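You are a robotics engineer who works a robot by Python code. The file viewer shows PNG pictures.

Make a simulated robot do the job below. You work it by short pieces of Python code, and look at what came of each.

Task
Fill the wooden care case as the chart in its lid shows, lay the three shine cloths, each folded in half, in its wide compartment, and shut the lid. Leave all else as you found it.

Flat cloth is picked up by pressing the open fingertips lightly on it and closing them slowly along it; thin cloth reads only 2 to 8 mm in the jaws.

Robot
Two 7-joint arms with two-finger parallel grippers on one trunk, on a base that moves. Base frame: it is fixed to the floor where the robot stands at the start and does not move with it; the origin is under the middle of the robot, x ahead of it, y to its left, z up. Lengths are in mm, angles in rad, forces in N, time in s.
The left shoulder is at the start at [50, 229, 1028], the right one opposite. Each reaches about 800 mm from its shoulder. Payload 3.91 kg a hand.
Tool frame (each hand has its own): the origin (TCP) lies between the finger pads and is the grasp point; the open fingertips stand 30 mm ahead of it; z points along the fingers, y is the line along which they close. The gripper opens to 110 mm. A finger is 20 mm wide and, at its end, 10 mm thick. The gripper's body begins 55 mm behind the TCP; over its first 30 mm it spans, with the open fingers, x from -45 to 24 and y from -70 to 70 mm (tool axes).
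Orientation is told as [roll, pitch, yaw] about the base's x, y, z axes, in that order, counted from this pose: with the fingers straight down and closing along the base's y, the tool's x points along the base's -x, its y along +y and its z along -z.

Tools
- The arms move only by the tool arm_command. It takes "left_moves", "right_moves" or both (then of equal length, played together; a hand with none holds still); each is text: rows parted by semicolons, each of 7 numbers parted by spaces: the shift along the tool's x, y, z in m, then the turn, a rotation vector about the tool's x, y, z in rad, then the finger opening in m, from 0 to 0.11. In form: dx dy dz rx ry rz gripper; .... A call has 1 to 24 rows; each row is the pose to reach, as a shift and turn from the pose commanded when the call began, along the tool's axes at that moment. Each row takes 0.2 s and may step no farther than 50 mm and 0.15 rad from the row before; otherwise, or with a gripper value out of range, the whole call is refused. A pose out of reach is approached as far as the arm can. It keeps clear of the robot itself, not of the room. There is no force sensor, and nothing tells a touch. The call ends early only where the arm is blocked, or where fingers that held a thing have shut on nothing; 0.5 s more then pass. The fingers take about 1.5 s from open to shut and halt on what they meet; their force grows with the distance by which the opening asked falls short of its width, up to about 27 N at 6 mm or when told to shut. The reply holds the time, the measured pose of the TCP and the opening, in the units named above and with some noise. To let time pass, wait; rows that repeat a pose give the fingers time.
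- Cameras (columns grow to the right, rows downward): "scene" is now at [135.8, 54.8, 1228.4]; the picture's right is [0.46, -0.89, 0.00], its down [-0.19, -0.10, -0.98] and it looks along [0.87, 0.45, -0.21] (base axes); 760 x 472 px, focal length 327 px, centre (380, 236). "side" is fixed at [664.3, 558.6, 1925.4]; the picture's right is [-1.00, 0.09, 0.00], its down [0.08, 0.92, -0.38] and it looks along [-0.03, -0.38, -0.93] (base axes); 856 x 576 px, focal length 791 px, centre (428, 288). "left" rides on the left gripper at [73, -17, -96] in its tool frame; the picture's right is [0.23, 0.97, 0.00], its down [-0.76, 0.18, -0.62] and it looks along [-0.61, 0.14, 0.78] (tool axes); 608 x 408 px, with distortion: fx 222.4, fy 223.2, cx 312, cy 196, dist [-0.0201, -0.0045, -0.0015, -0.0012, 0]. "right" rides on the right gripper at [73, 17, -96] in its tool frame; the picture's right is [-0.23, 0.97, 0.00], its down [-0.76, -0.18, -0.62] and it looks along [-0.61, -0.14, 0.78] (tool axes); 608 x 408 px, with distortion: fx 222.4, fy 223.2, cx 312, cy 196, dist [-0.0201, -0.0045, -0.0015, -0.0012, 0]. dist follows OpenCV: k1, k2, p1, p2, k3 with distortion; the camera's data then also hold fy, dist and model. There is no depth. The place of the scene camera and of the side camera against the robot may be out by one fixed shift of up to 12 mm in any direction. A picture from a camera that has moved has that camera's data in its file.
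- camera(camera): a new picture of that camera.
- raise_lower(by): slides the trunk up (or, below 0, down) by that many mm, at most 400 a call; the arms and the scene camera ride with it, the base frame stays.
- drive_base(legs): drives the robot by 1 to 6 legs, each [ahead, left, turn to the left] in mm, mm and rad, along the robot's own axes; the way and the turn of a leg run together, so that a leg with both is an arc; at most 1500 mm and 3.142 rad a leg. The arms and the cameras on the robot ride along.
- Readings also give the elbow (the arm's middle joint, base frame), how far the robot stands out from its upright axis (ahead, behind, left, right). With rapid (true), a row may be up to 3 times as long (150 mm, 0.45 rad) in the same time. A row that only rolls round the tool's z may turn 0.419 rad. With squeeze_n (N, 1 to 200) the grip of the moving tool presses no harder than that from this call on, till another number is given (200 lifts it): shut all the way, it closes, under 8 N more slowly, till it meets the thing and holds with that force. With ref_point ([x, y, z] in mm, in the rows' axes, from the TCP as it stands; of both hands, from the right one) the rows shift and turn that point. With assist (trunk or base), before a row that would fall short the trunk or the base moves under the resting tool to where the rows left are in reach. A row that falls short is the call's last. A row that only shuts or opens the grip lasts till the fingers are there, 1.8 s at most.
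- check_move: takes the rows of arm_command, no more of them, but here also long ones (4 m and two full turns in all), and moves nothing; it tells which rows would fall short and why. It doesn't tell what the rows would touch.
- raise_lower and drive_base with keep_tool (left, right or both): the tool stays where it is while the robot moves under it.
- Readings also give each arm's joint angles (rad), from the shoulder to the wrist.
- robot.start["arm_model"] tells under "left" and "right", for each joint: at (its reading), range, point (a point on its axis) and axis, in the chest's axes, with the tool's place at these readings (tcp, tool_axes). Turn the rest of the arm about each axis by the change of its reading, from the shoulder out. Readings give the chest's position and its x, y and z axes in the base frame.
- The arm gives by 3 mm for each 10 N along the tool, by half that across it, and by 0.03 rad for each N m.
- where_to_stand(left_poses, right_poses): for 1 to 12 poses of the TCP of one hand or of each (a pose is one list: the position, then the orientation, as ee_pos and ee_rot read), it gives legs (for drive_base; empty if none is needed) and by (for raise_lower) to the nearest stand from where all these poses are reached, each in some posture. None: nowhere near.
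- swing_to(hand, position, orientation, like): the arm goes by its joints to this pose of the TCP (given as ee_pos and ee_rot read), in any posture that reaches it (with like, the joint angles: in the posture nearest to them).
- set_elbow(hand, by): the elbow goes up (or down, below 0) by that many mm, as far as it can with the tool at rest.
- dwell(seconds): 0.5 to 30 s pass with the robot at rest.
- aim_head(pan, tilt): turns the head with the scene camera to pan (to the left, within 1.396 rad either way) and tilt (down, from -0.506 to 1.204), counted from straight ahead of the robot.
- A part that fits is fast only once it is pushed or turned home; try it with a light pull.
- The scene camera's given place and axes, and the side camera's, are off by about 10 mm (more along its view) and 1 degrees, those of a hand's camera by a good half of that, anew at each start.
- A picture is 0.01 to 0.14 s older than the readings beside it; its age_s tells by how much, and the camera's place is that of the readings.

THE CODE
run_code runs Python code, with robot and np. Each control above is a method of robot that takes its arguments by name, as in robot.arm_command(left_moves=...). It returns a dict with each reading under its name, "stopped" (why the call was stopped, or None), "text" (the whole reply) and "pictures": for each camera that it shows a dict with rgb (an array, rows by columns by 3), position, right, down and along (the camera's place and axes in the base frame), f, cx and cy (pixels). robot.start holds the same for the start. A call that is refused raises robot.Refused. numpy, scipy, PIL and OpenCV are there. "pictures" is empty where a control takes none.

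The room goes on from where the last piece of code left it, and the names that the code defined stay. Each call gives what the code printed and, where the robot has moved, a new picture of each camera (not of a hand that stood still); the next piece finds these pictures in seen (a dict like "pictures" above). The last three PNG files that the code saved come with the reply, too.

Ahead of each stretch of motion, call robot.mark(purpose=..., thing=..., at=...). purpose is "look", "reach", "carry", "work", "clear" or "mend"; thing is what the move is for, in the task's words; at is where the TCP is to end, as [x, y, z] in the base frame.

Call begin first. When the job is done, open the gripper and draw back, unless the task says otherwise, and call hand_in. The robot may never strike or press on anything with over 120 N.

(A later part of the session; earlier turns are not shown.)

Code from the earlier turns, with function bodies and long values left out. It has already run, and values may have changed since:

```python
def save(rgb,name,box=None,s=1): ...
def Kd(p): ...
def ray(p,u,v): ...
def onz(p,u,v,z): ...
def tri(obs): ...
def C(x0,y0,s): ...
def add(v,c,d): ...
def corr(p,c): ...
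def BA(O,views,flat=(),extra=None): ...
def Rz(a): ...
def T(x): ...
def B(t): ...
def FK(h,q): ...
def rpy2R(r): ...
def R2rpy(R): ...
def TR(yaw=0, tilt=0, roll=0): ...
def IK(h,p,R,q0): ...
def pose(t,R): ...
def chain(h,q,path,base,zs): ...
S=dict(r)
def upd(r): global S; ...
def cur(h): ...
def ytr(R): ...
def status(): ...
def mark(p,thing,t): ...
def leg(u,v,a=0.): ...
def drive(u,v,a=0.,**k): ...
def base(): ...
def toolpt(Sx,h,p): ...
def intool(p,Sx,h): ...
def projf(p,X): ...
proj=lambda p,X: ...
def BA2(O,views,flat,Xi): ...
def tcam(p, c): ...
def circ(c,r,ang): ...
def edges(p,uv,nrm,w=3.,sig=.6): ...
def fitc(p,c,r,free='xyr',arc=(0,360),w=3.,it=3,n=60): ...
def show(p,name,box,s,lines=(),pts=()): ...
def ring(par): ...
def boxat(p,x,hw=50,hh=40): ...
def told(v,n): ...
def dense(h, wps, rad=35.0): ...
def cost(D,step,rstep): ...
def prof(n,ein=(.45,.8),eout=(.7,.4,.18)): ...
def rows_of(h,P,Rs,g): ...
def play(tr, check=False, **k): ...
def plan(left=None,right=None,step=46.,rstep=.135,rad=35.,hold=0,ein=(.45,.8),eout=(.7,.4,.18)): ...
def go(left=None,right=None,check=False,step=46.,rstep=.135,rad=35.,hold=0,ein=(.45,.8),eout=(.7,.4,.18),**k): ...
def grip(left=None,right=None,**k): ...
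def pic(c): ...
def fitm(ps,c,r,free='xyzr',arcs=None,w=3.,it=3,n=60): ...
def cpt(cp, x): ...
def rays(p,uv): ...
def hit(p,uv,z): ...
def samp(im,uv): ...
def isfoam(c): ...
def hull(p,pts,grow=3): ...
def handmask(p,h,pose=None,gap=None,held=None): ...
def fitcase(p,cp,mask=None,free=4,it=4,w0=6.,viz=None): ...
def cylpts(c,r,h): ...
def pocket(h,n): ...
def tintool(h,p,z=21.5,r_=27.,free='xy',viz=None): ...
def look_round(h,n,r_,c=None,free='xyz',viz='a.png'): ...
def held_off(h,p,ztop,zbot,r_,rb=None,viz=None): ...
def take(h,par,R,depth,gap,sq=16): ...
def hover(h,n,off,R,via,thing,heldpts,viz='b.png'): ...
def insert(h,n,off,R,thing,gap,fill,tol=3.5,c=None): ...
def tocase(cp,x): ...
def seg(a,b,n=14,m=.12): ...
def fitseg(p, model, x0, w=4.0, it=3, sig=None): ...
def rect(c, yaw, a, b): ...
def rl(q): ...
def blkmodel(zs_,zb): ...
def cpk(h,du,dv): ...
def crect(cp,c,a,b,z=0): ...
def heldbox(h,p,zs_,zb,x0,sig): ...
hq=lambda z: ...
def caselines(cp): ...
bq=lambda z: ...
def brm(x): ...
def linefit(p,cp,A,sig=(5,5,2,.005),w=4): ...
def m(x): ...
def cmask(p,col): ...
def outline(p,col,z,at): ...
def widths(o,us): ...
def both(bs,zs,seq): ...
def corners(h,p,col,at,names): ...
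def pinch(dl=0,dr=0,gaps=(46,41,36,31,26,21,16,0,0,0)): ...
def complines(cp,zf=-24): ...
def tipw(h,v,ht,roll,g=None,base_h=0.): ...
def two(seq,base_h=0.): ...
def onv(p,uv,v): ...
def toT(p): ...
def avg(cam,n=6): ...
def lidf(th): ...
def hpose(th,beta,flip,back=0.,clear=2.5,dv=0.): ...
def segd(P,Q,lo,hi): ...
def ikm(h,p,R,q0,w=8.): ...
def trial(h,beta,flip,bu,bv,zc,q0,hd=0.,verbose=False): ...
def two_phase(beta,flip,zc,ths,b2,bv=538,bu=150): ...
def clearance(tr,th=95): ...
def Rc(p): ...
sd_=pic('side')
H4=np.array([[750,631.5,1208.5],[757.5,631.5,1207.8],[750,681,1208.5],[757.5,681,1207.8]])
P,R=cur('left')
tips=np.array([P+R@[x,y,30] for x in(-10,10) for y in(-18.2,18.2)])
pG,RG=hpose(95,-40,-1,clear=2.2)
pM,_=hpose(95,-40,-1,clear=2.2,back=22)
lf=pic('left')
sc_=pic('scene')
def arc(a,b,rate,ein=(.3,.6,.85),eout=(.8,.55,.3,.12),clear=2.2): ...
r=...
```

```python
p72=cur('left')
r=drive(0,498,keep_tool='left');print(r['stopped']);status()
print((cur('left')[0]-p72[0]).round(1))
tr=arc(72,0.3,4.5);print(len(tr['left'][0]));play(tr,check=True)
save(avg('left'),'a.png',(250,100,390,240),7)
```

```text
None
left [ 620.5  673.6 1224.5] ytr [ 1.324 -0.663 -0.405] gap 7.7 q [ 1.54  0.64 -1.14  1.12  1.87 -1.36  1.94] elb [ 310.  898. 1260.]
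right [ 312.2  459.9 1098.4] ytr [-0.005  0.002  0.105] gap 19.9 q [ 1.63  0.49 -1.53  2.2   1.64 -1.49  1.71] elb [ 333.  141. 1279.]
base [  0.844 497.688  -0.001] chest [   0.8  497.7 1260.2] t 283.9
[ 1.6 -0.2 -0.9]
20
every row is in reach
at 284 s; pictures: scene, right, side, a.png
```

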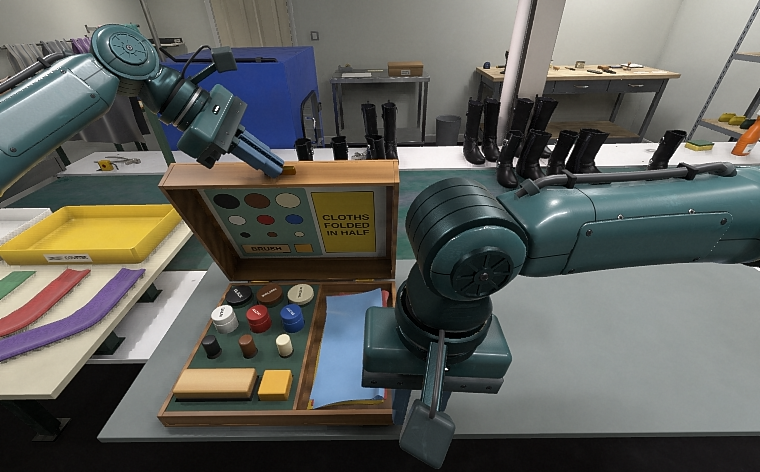

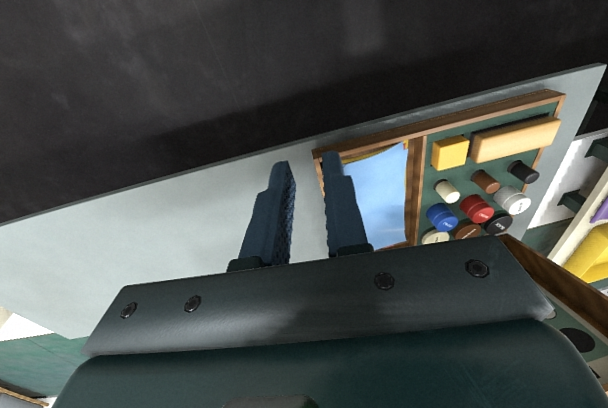

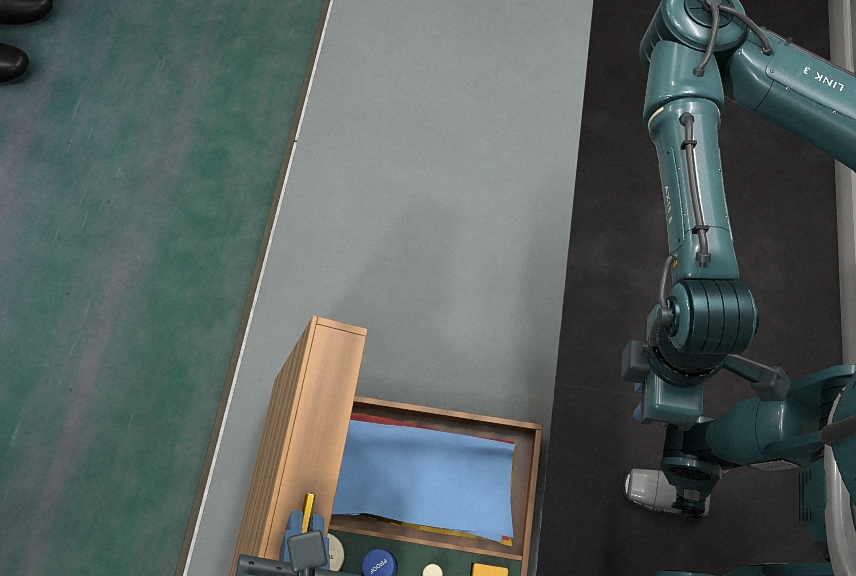

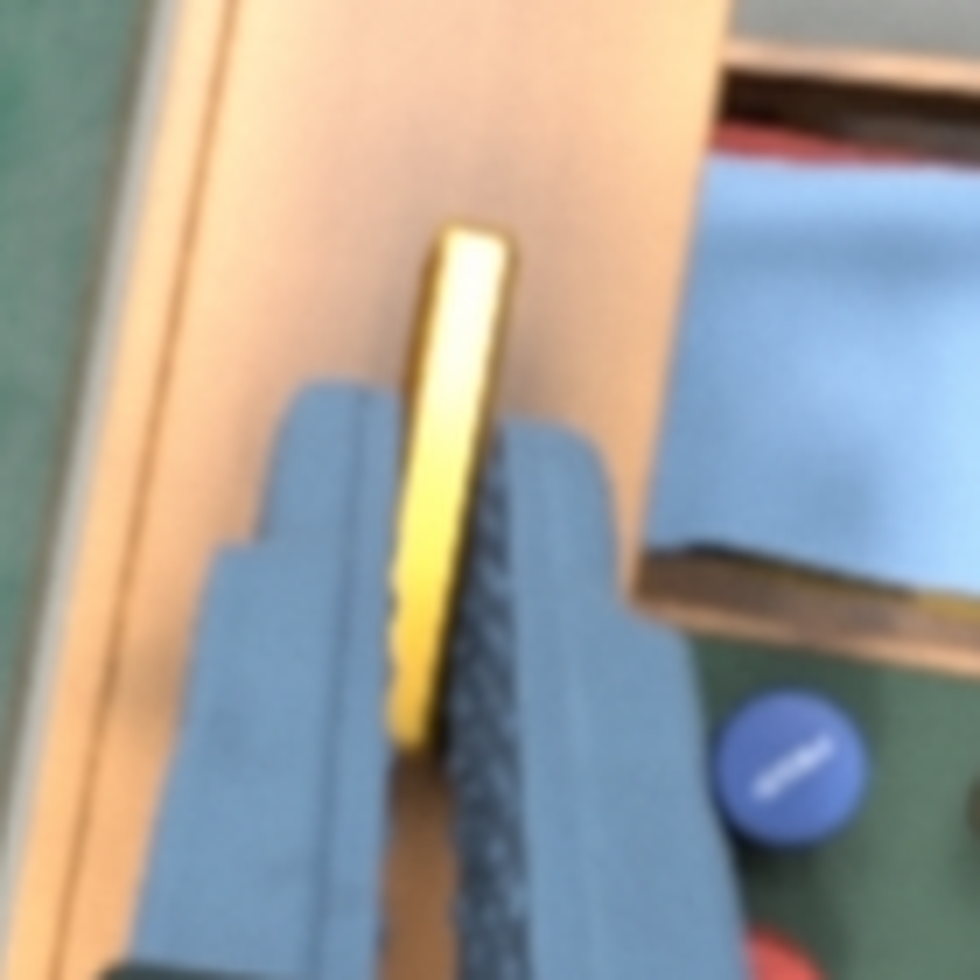

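```python
save(avg('scene'),'a.png',(150,170,420,435),4);save(avg('right'),'b.png',(300,70,590,260),4);save(avg('left'),'c.png',(330,95,490,280),5)
```

```text
at 284 s; pictures: a.png, b.png, c.png
```

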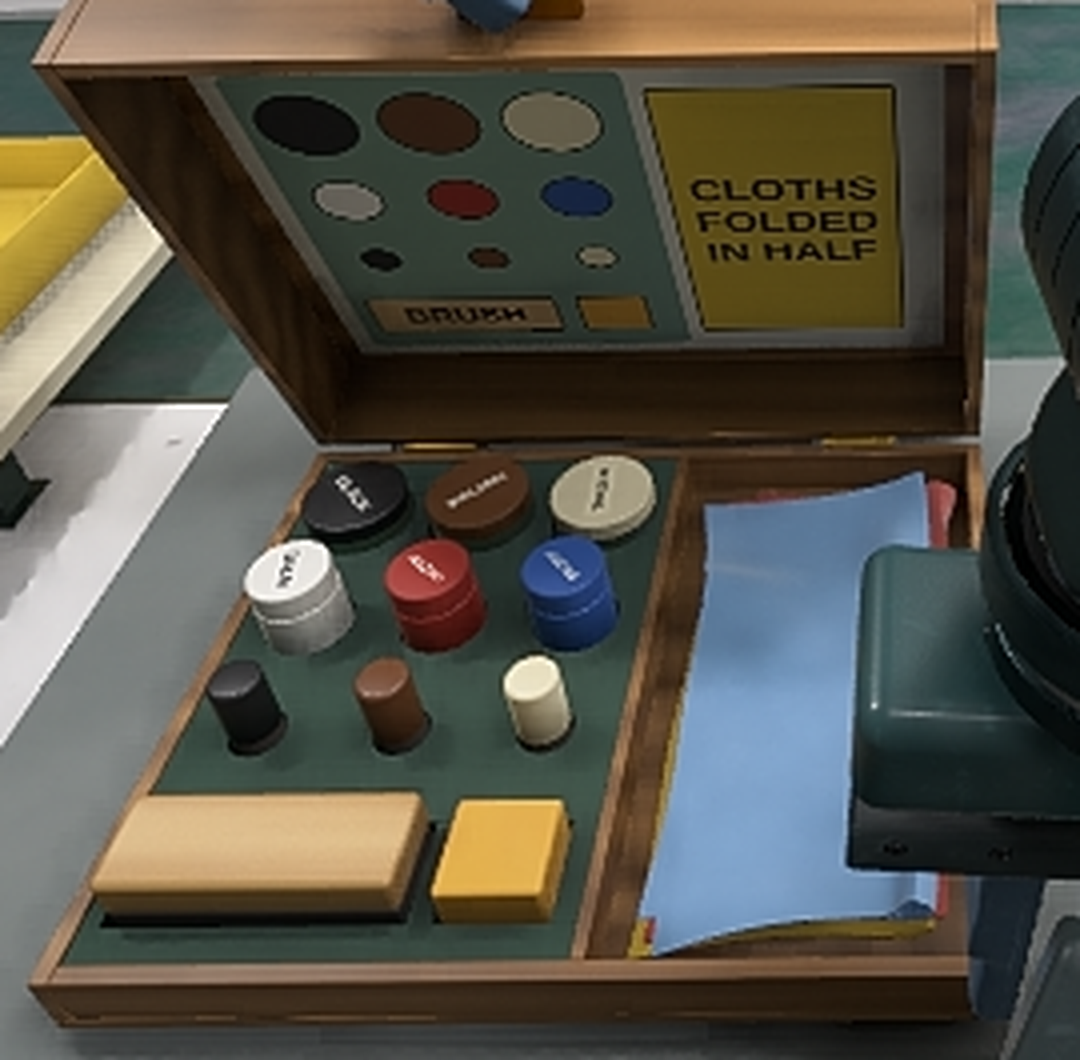

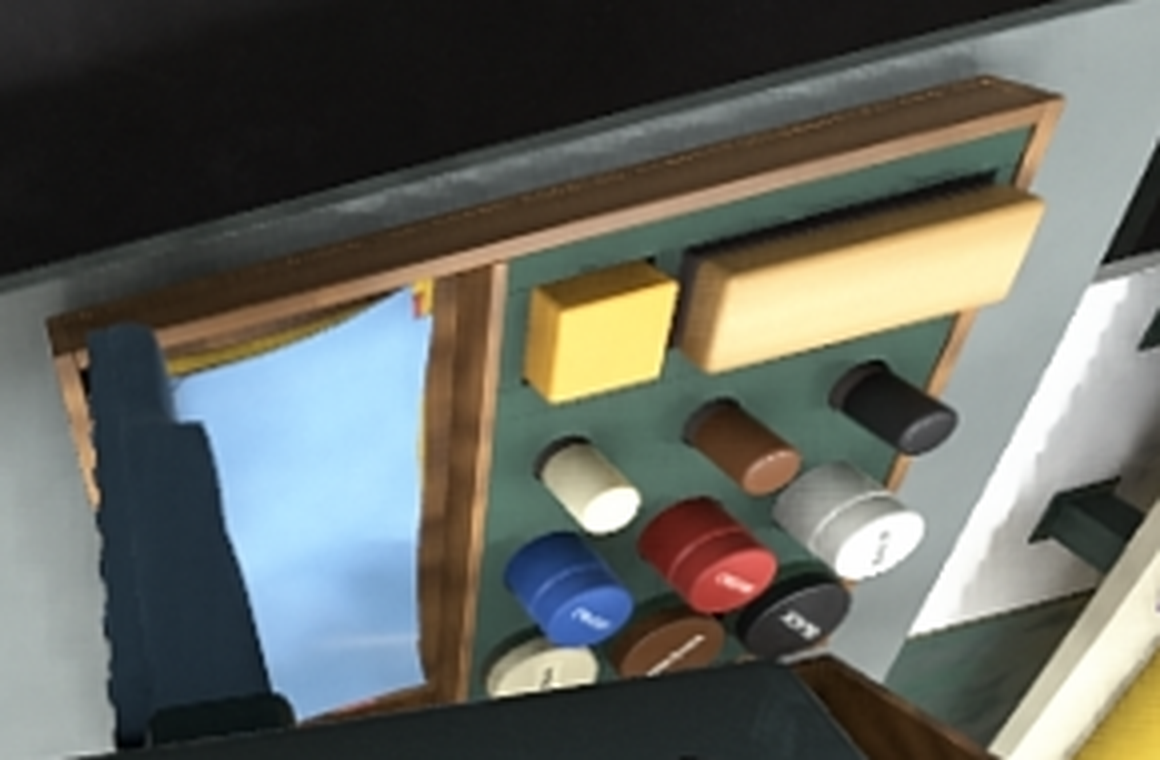

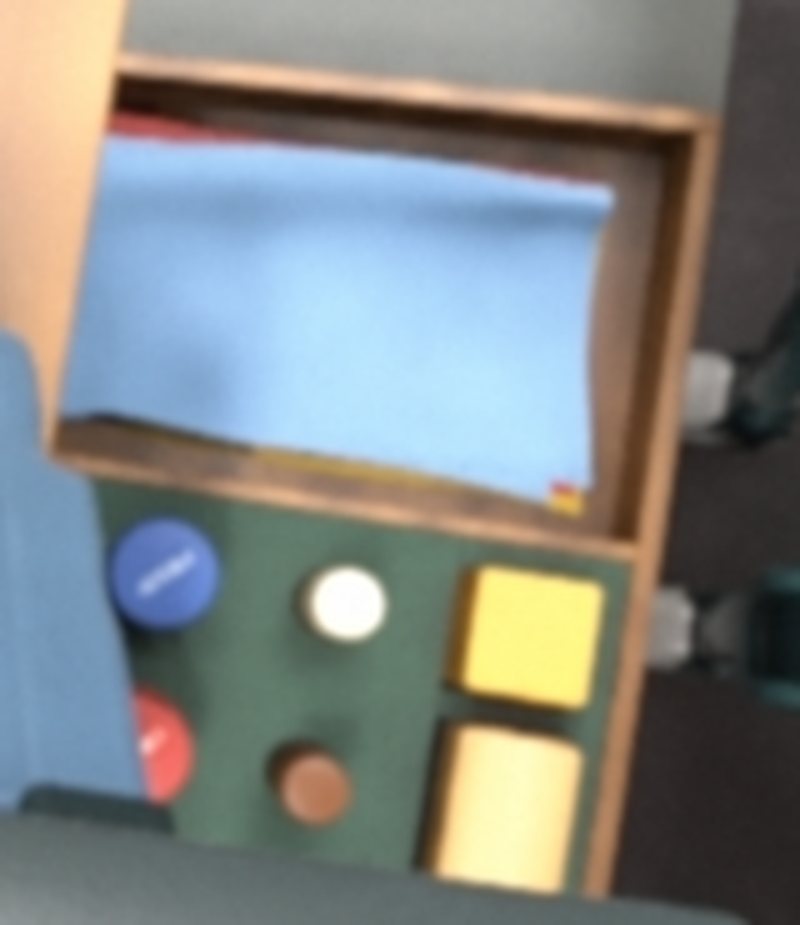

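```python
mark('work','lid of the care case',hpose(0,-40,-1)[0])
tr=arc(72,0.3,4.3,eout=(.85,.65,.45,.28,.15,.07));print(len(tr['left'][0]))
r=play(tr);print(r['stopped']);status()
save(avg('left'),'a.png',(170,40,470,280),4);save(avg('scene'),'b.png',(130,260,430,472),4)
```

```text
22
left off by [-0.5  3.3 -1.7]
None
left [364.8 675.  923. ] ytr [ 0.885 -0.009 -1.569] gap 7.7 q [-0.48  0.57 -0.21  1.92 -0.51  0.4   2.45] elb [ -51.  891. 1018.]
right [ 312.5  460.4 1098.2] ytr [-0.005  0.002  0.103] gap 19.9 q [ 1.63  0.49 -1.53  2.2   1.64 -1.49  1.71] elb [ 333.  141. 1279.]
base [  1.2   498.299  -0.001] chest [   1.2  498.3 1260.8] t 288.8
at 289 s; pictures: scene, left, side, a.png, b.png
```

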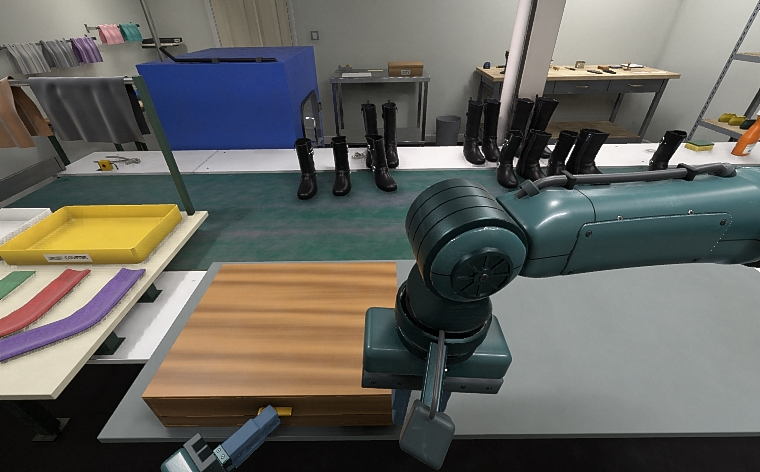

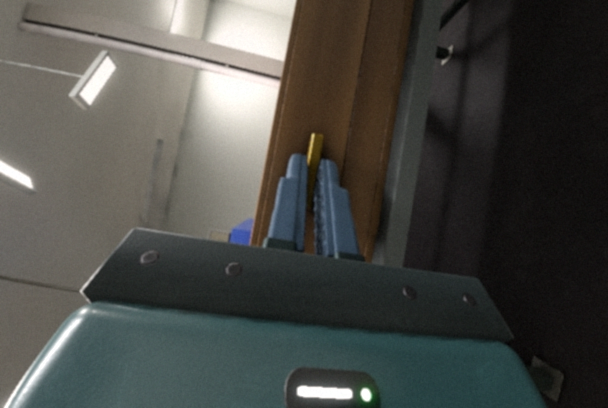

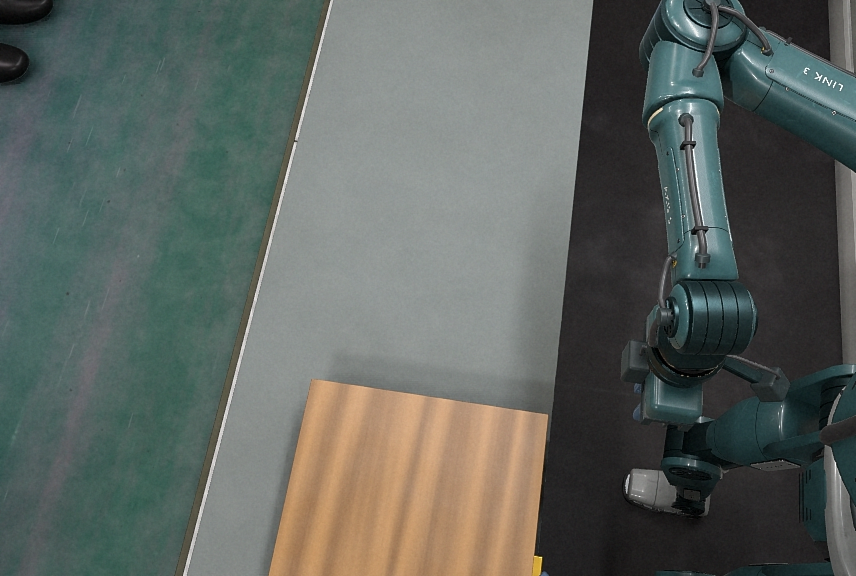

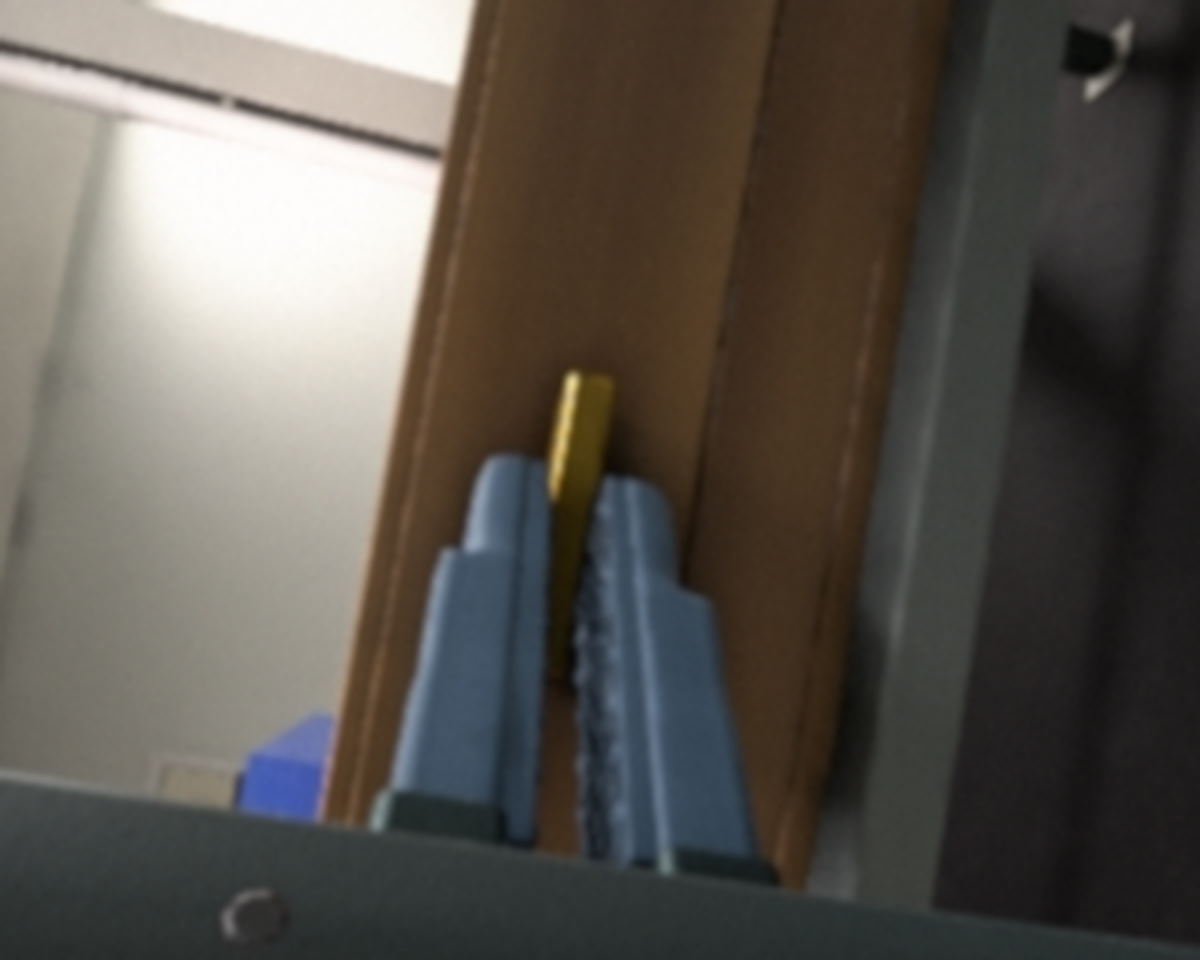

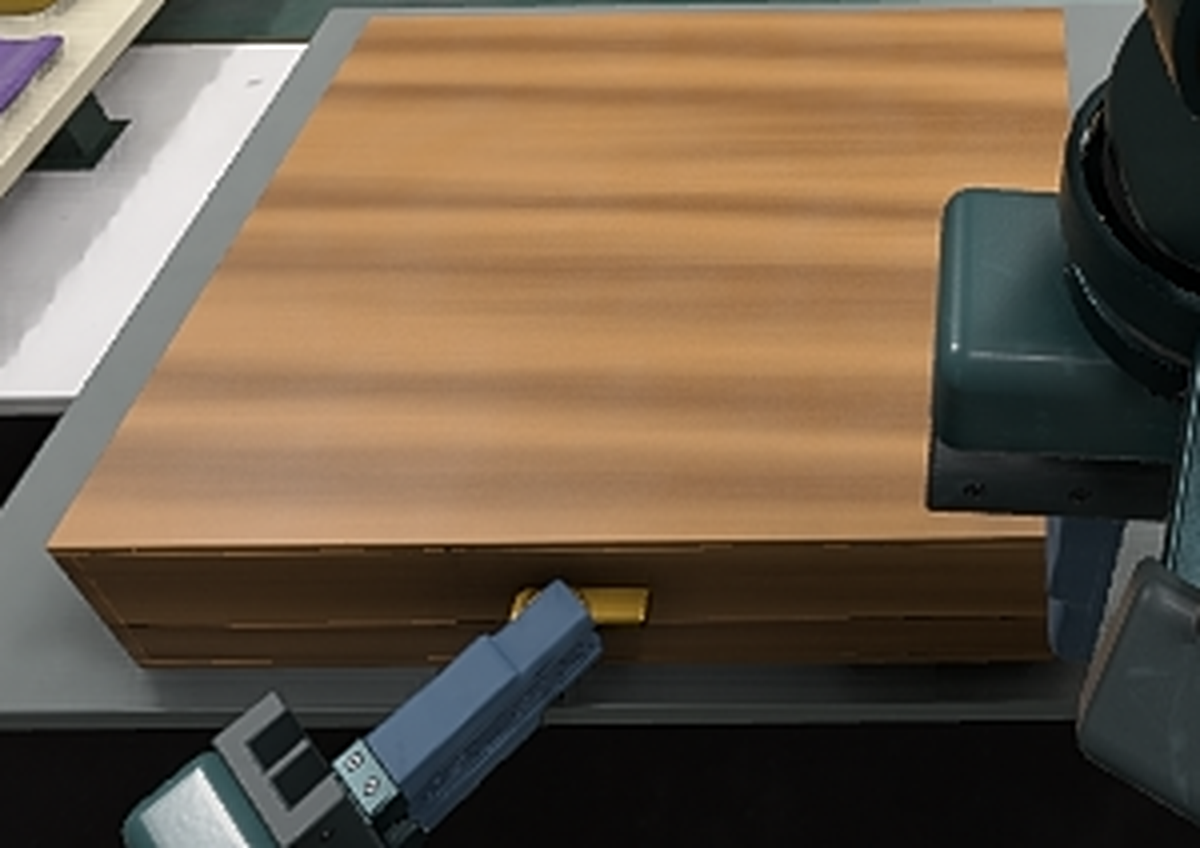

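```python
P,R=cur('left');pe=P-R[:,2]*115+[-10,0,30]
mark('clear','lid of the care case',pe)
grip(24,None)
Pr,Rr_=cur('right')
r=go(left=[(P-R[:,2]*35,R,30),(pe,R,90)],right=[(Pr,Rr_,90)],step=28,rad=25,squeeze_n=200);print(r['stopped']);status()
save(avg('left'),'a.png',(170,0,470,240),4);save(avg('scene'),'b.png',(90,240,450,472),3.5)
sd_=pic('side');print('lid top corners',hit(sd_,[[312.5,379.5],[547.5,414]],953).round(1).tolist())
```

```text
None
left [265.8 747.8 952.4] ytr [ 0.888 -0.014 -1.571] gap 90.7 q [-0.95  0.6   0.16  2.07 -0.39  0.66  2.38] elb [-143.  906. 1096.]
right [ 312.6  460.3 1098.3] ytr [-0.005 -0.     0.105] gap 90.7 q [ 1.63  0.49 -1.53  2.19  1.64 -1.49  1.71] elb [ 333.  141. 1278.]
base [  0.793 497.881  -0.001] chest [   0.8  497.9 1260.2] t 291.9
lid top corners [[699.2, 467.1, 953.0], [402.4, 464.1, 953.0]]
at 292 s; pictures: scene, right, left, side, a.png, b.png
```

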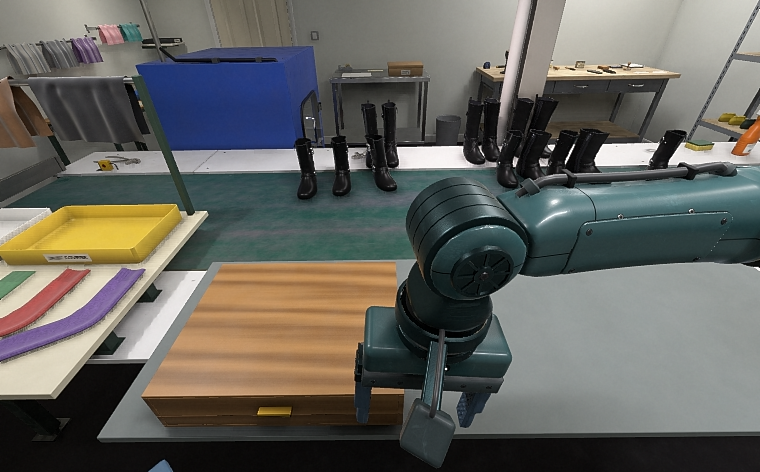

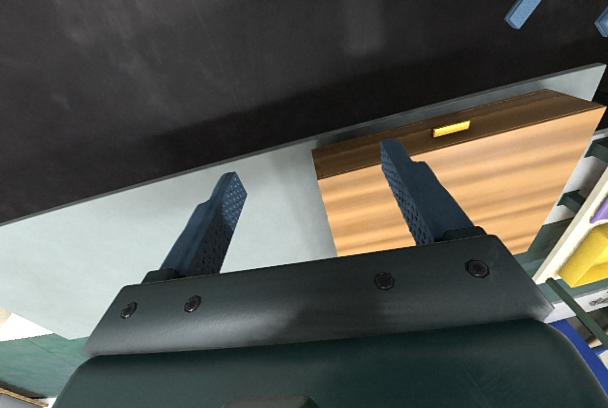

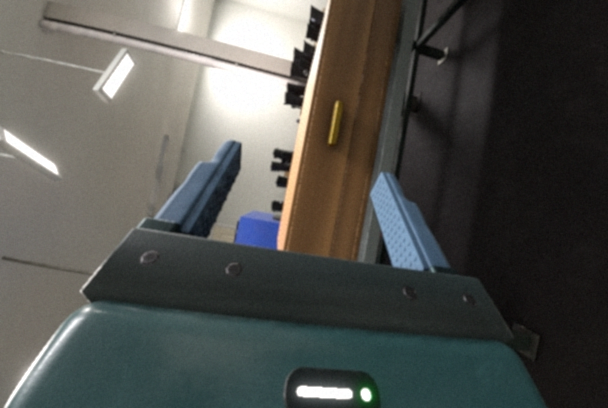

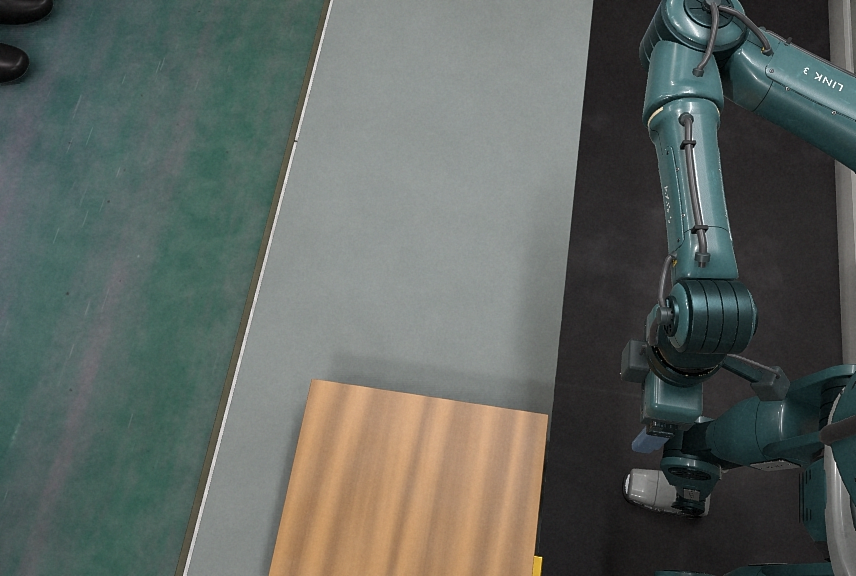

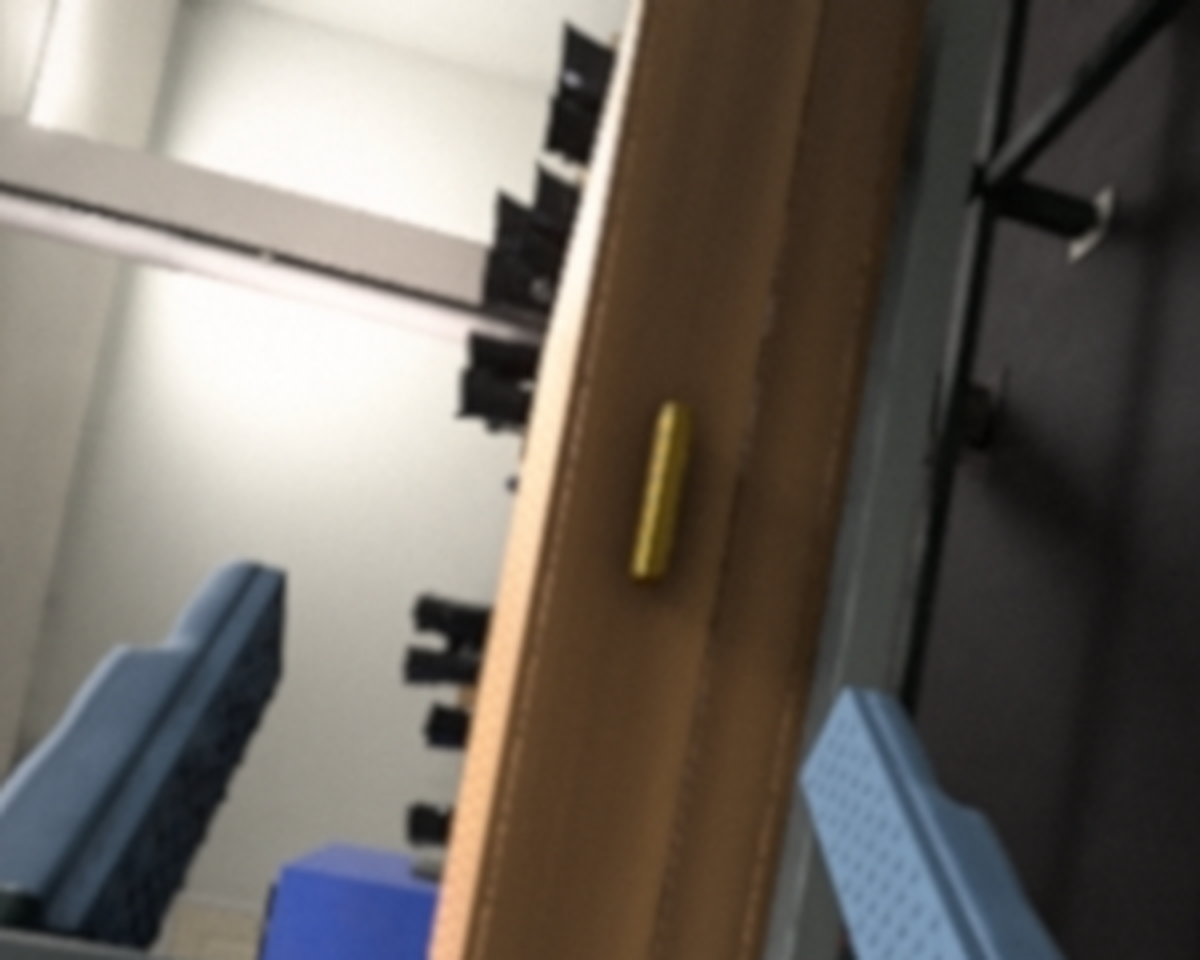

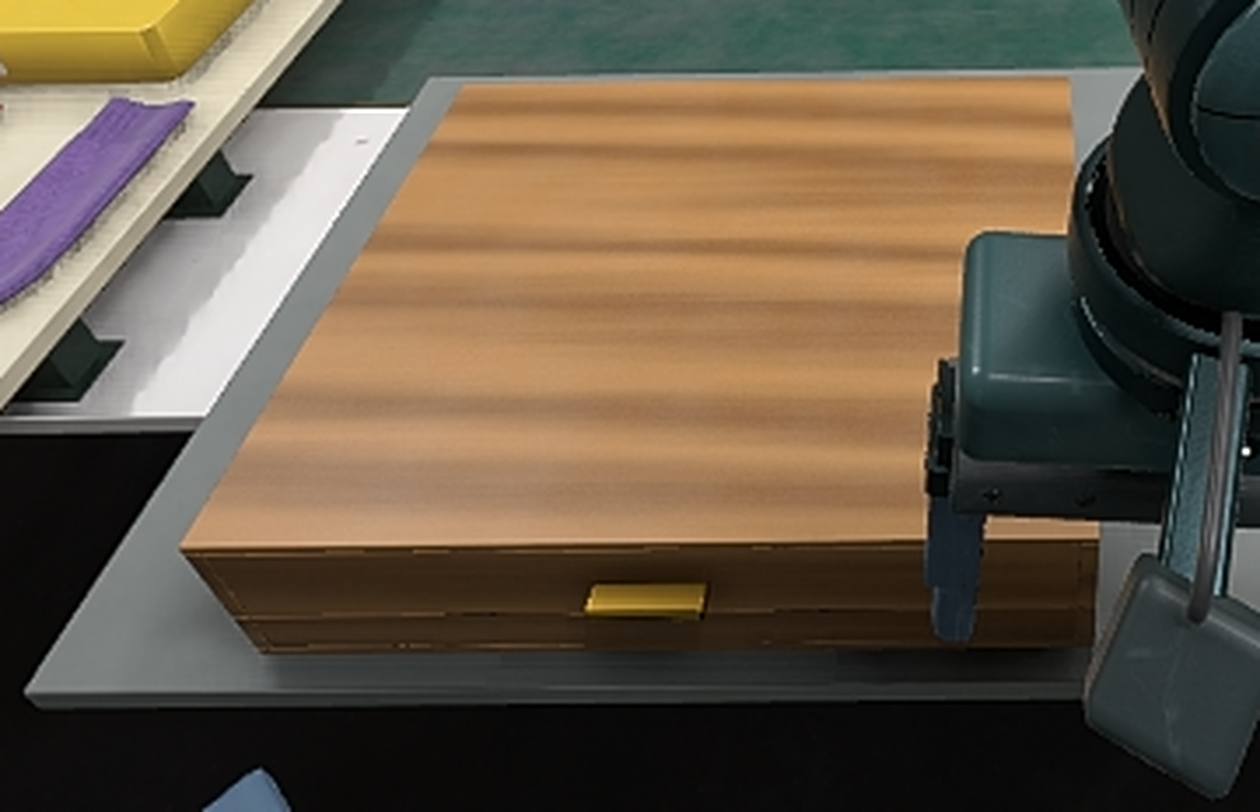

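Request:
hand_in()

```text
Handed in.
```

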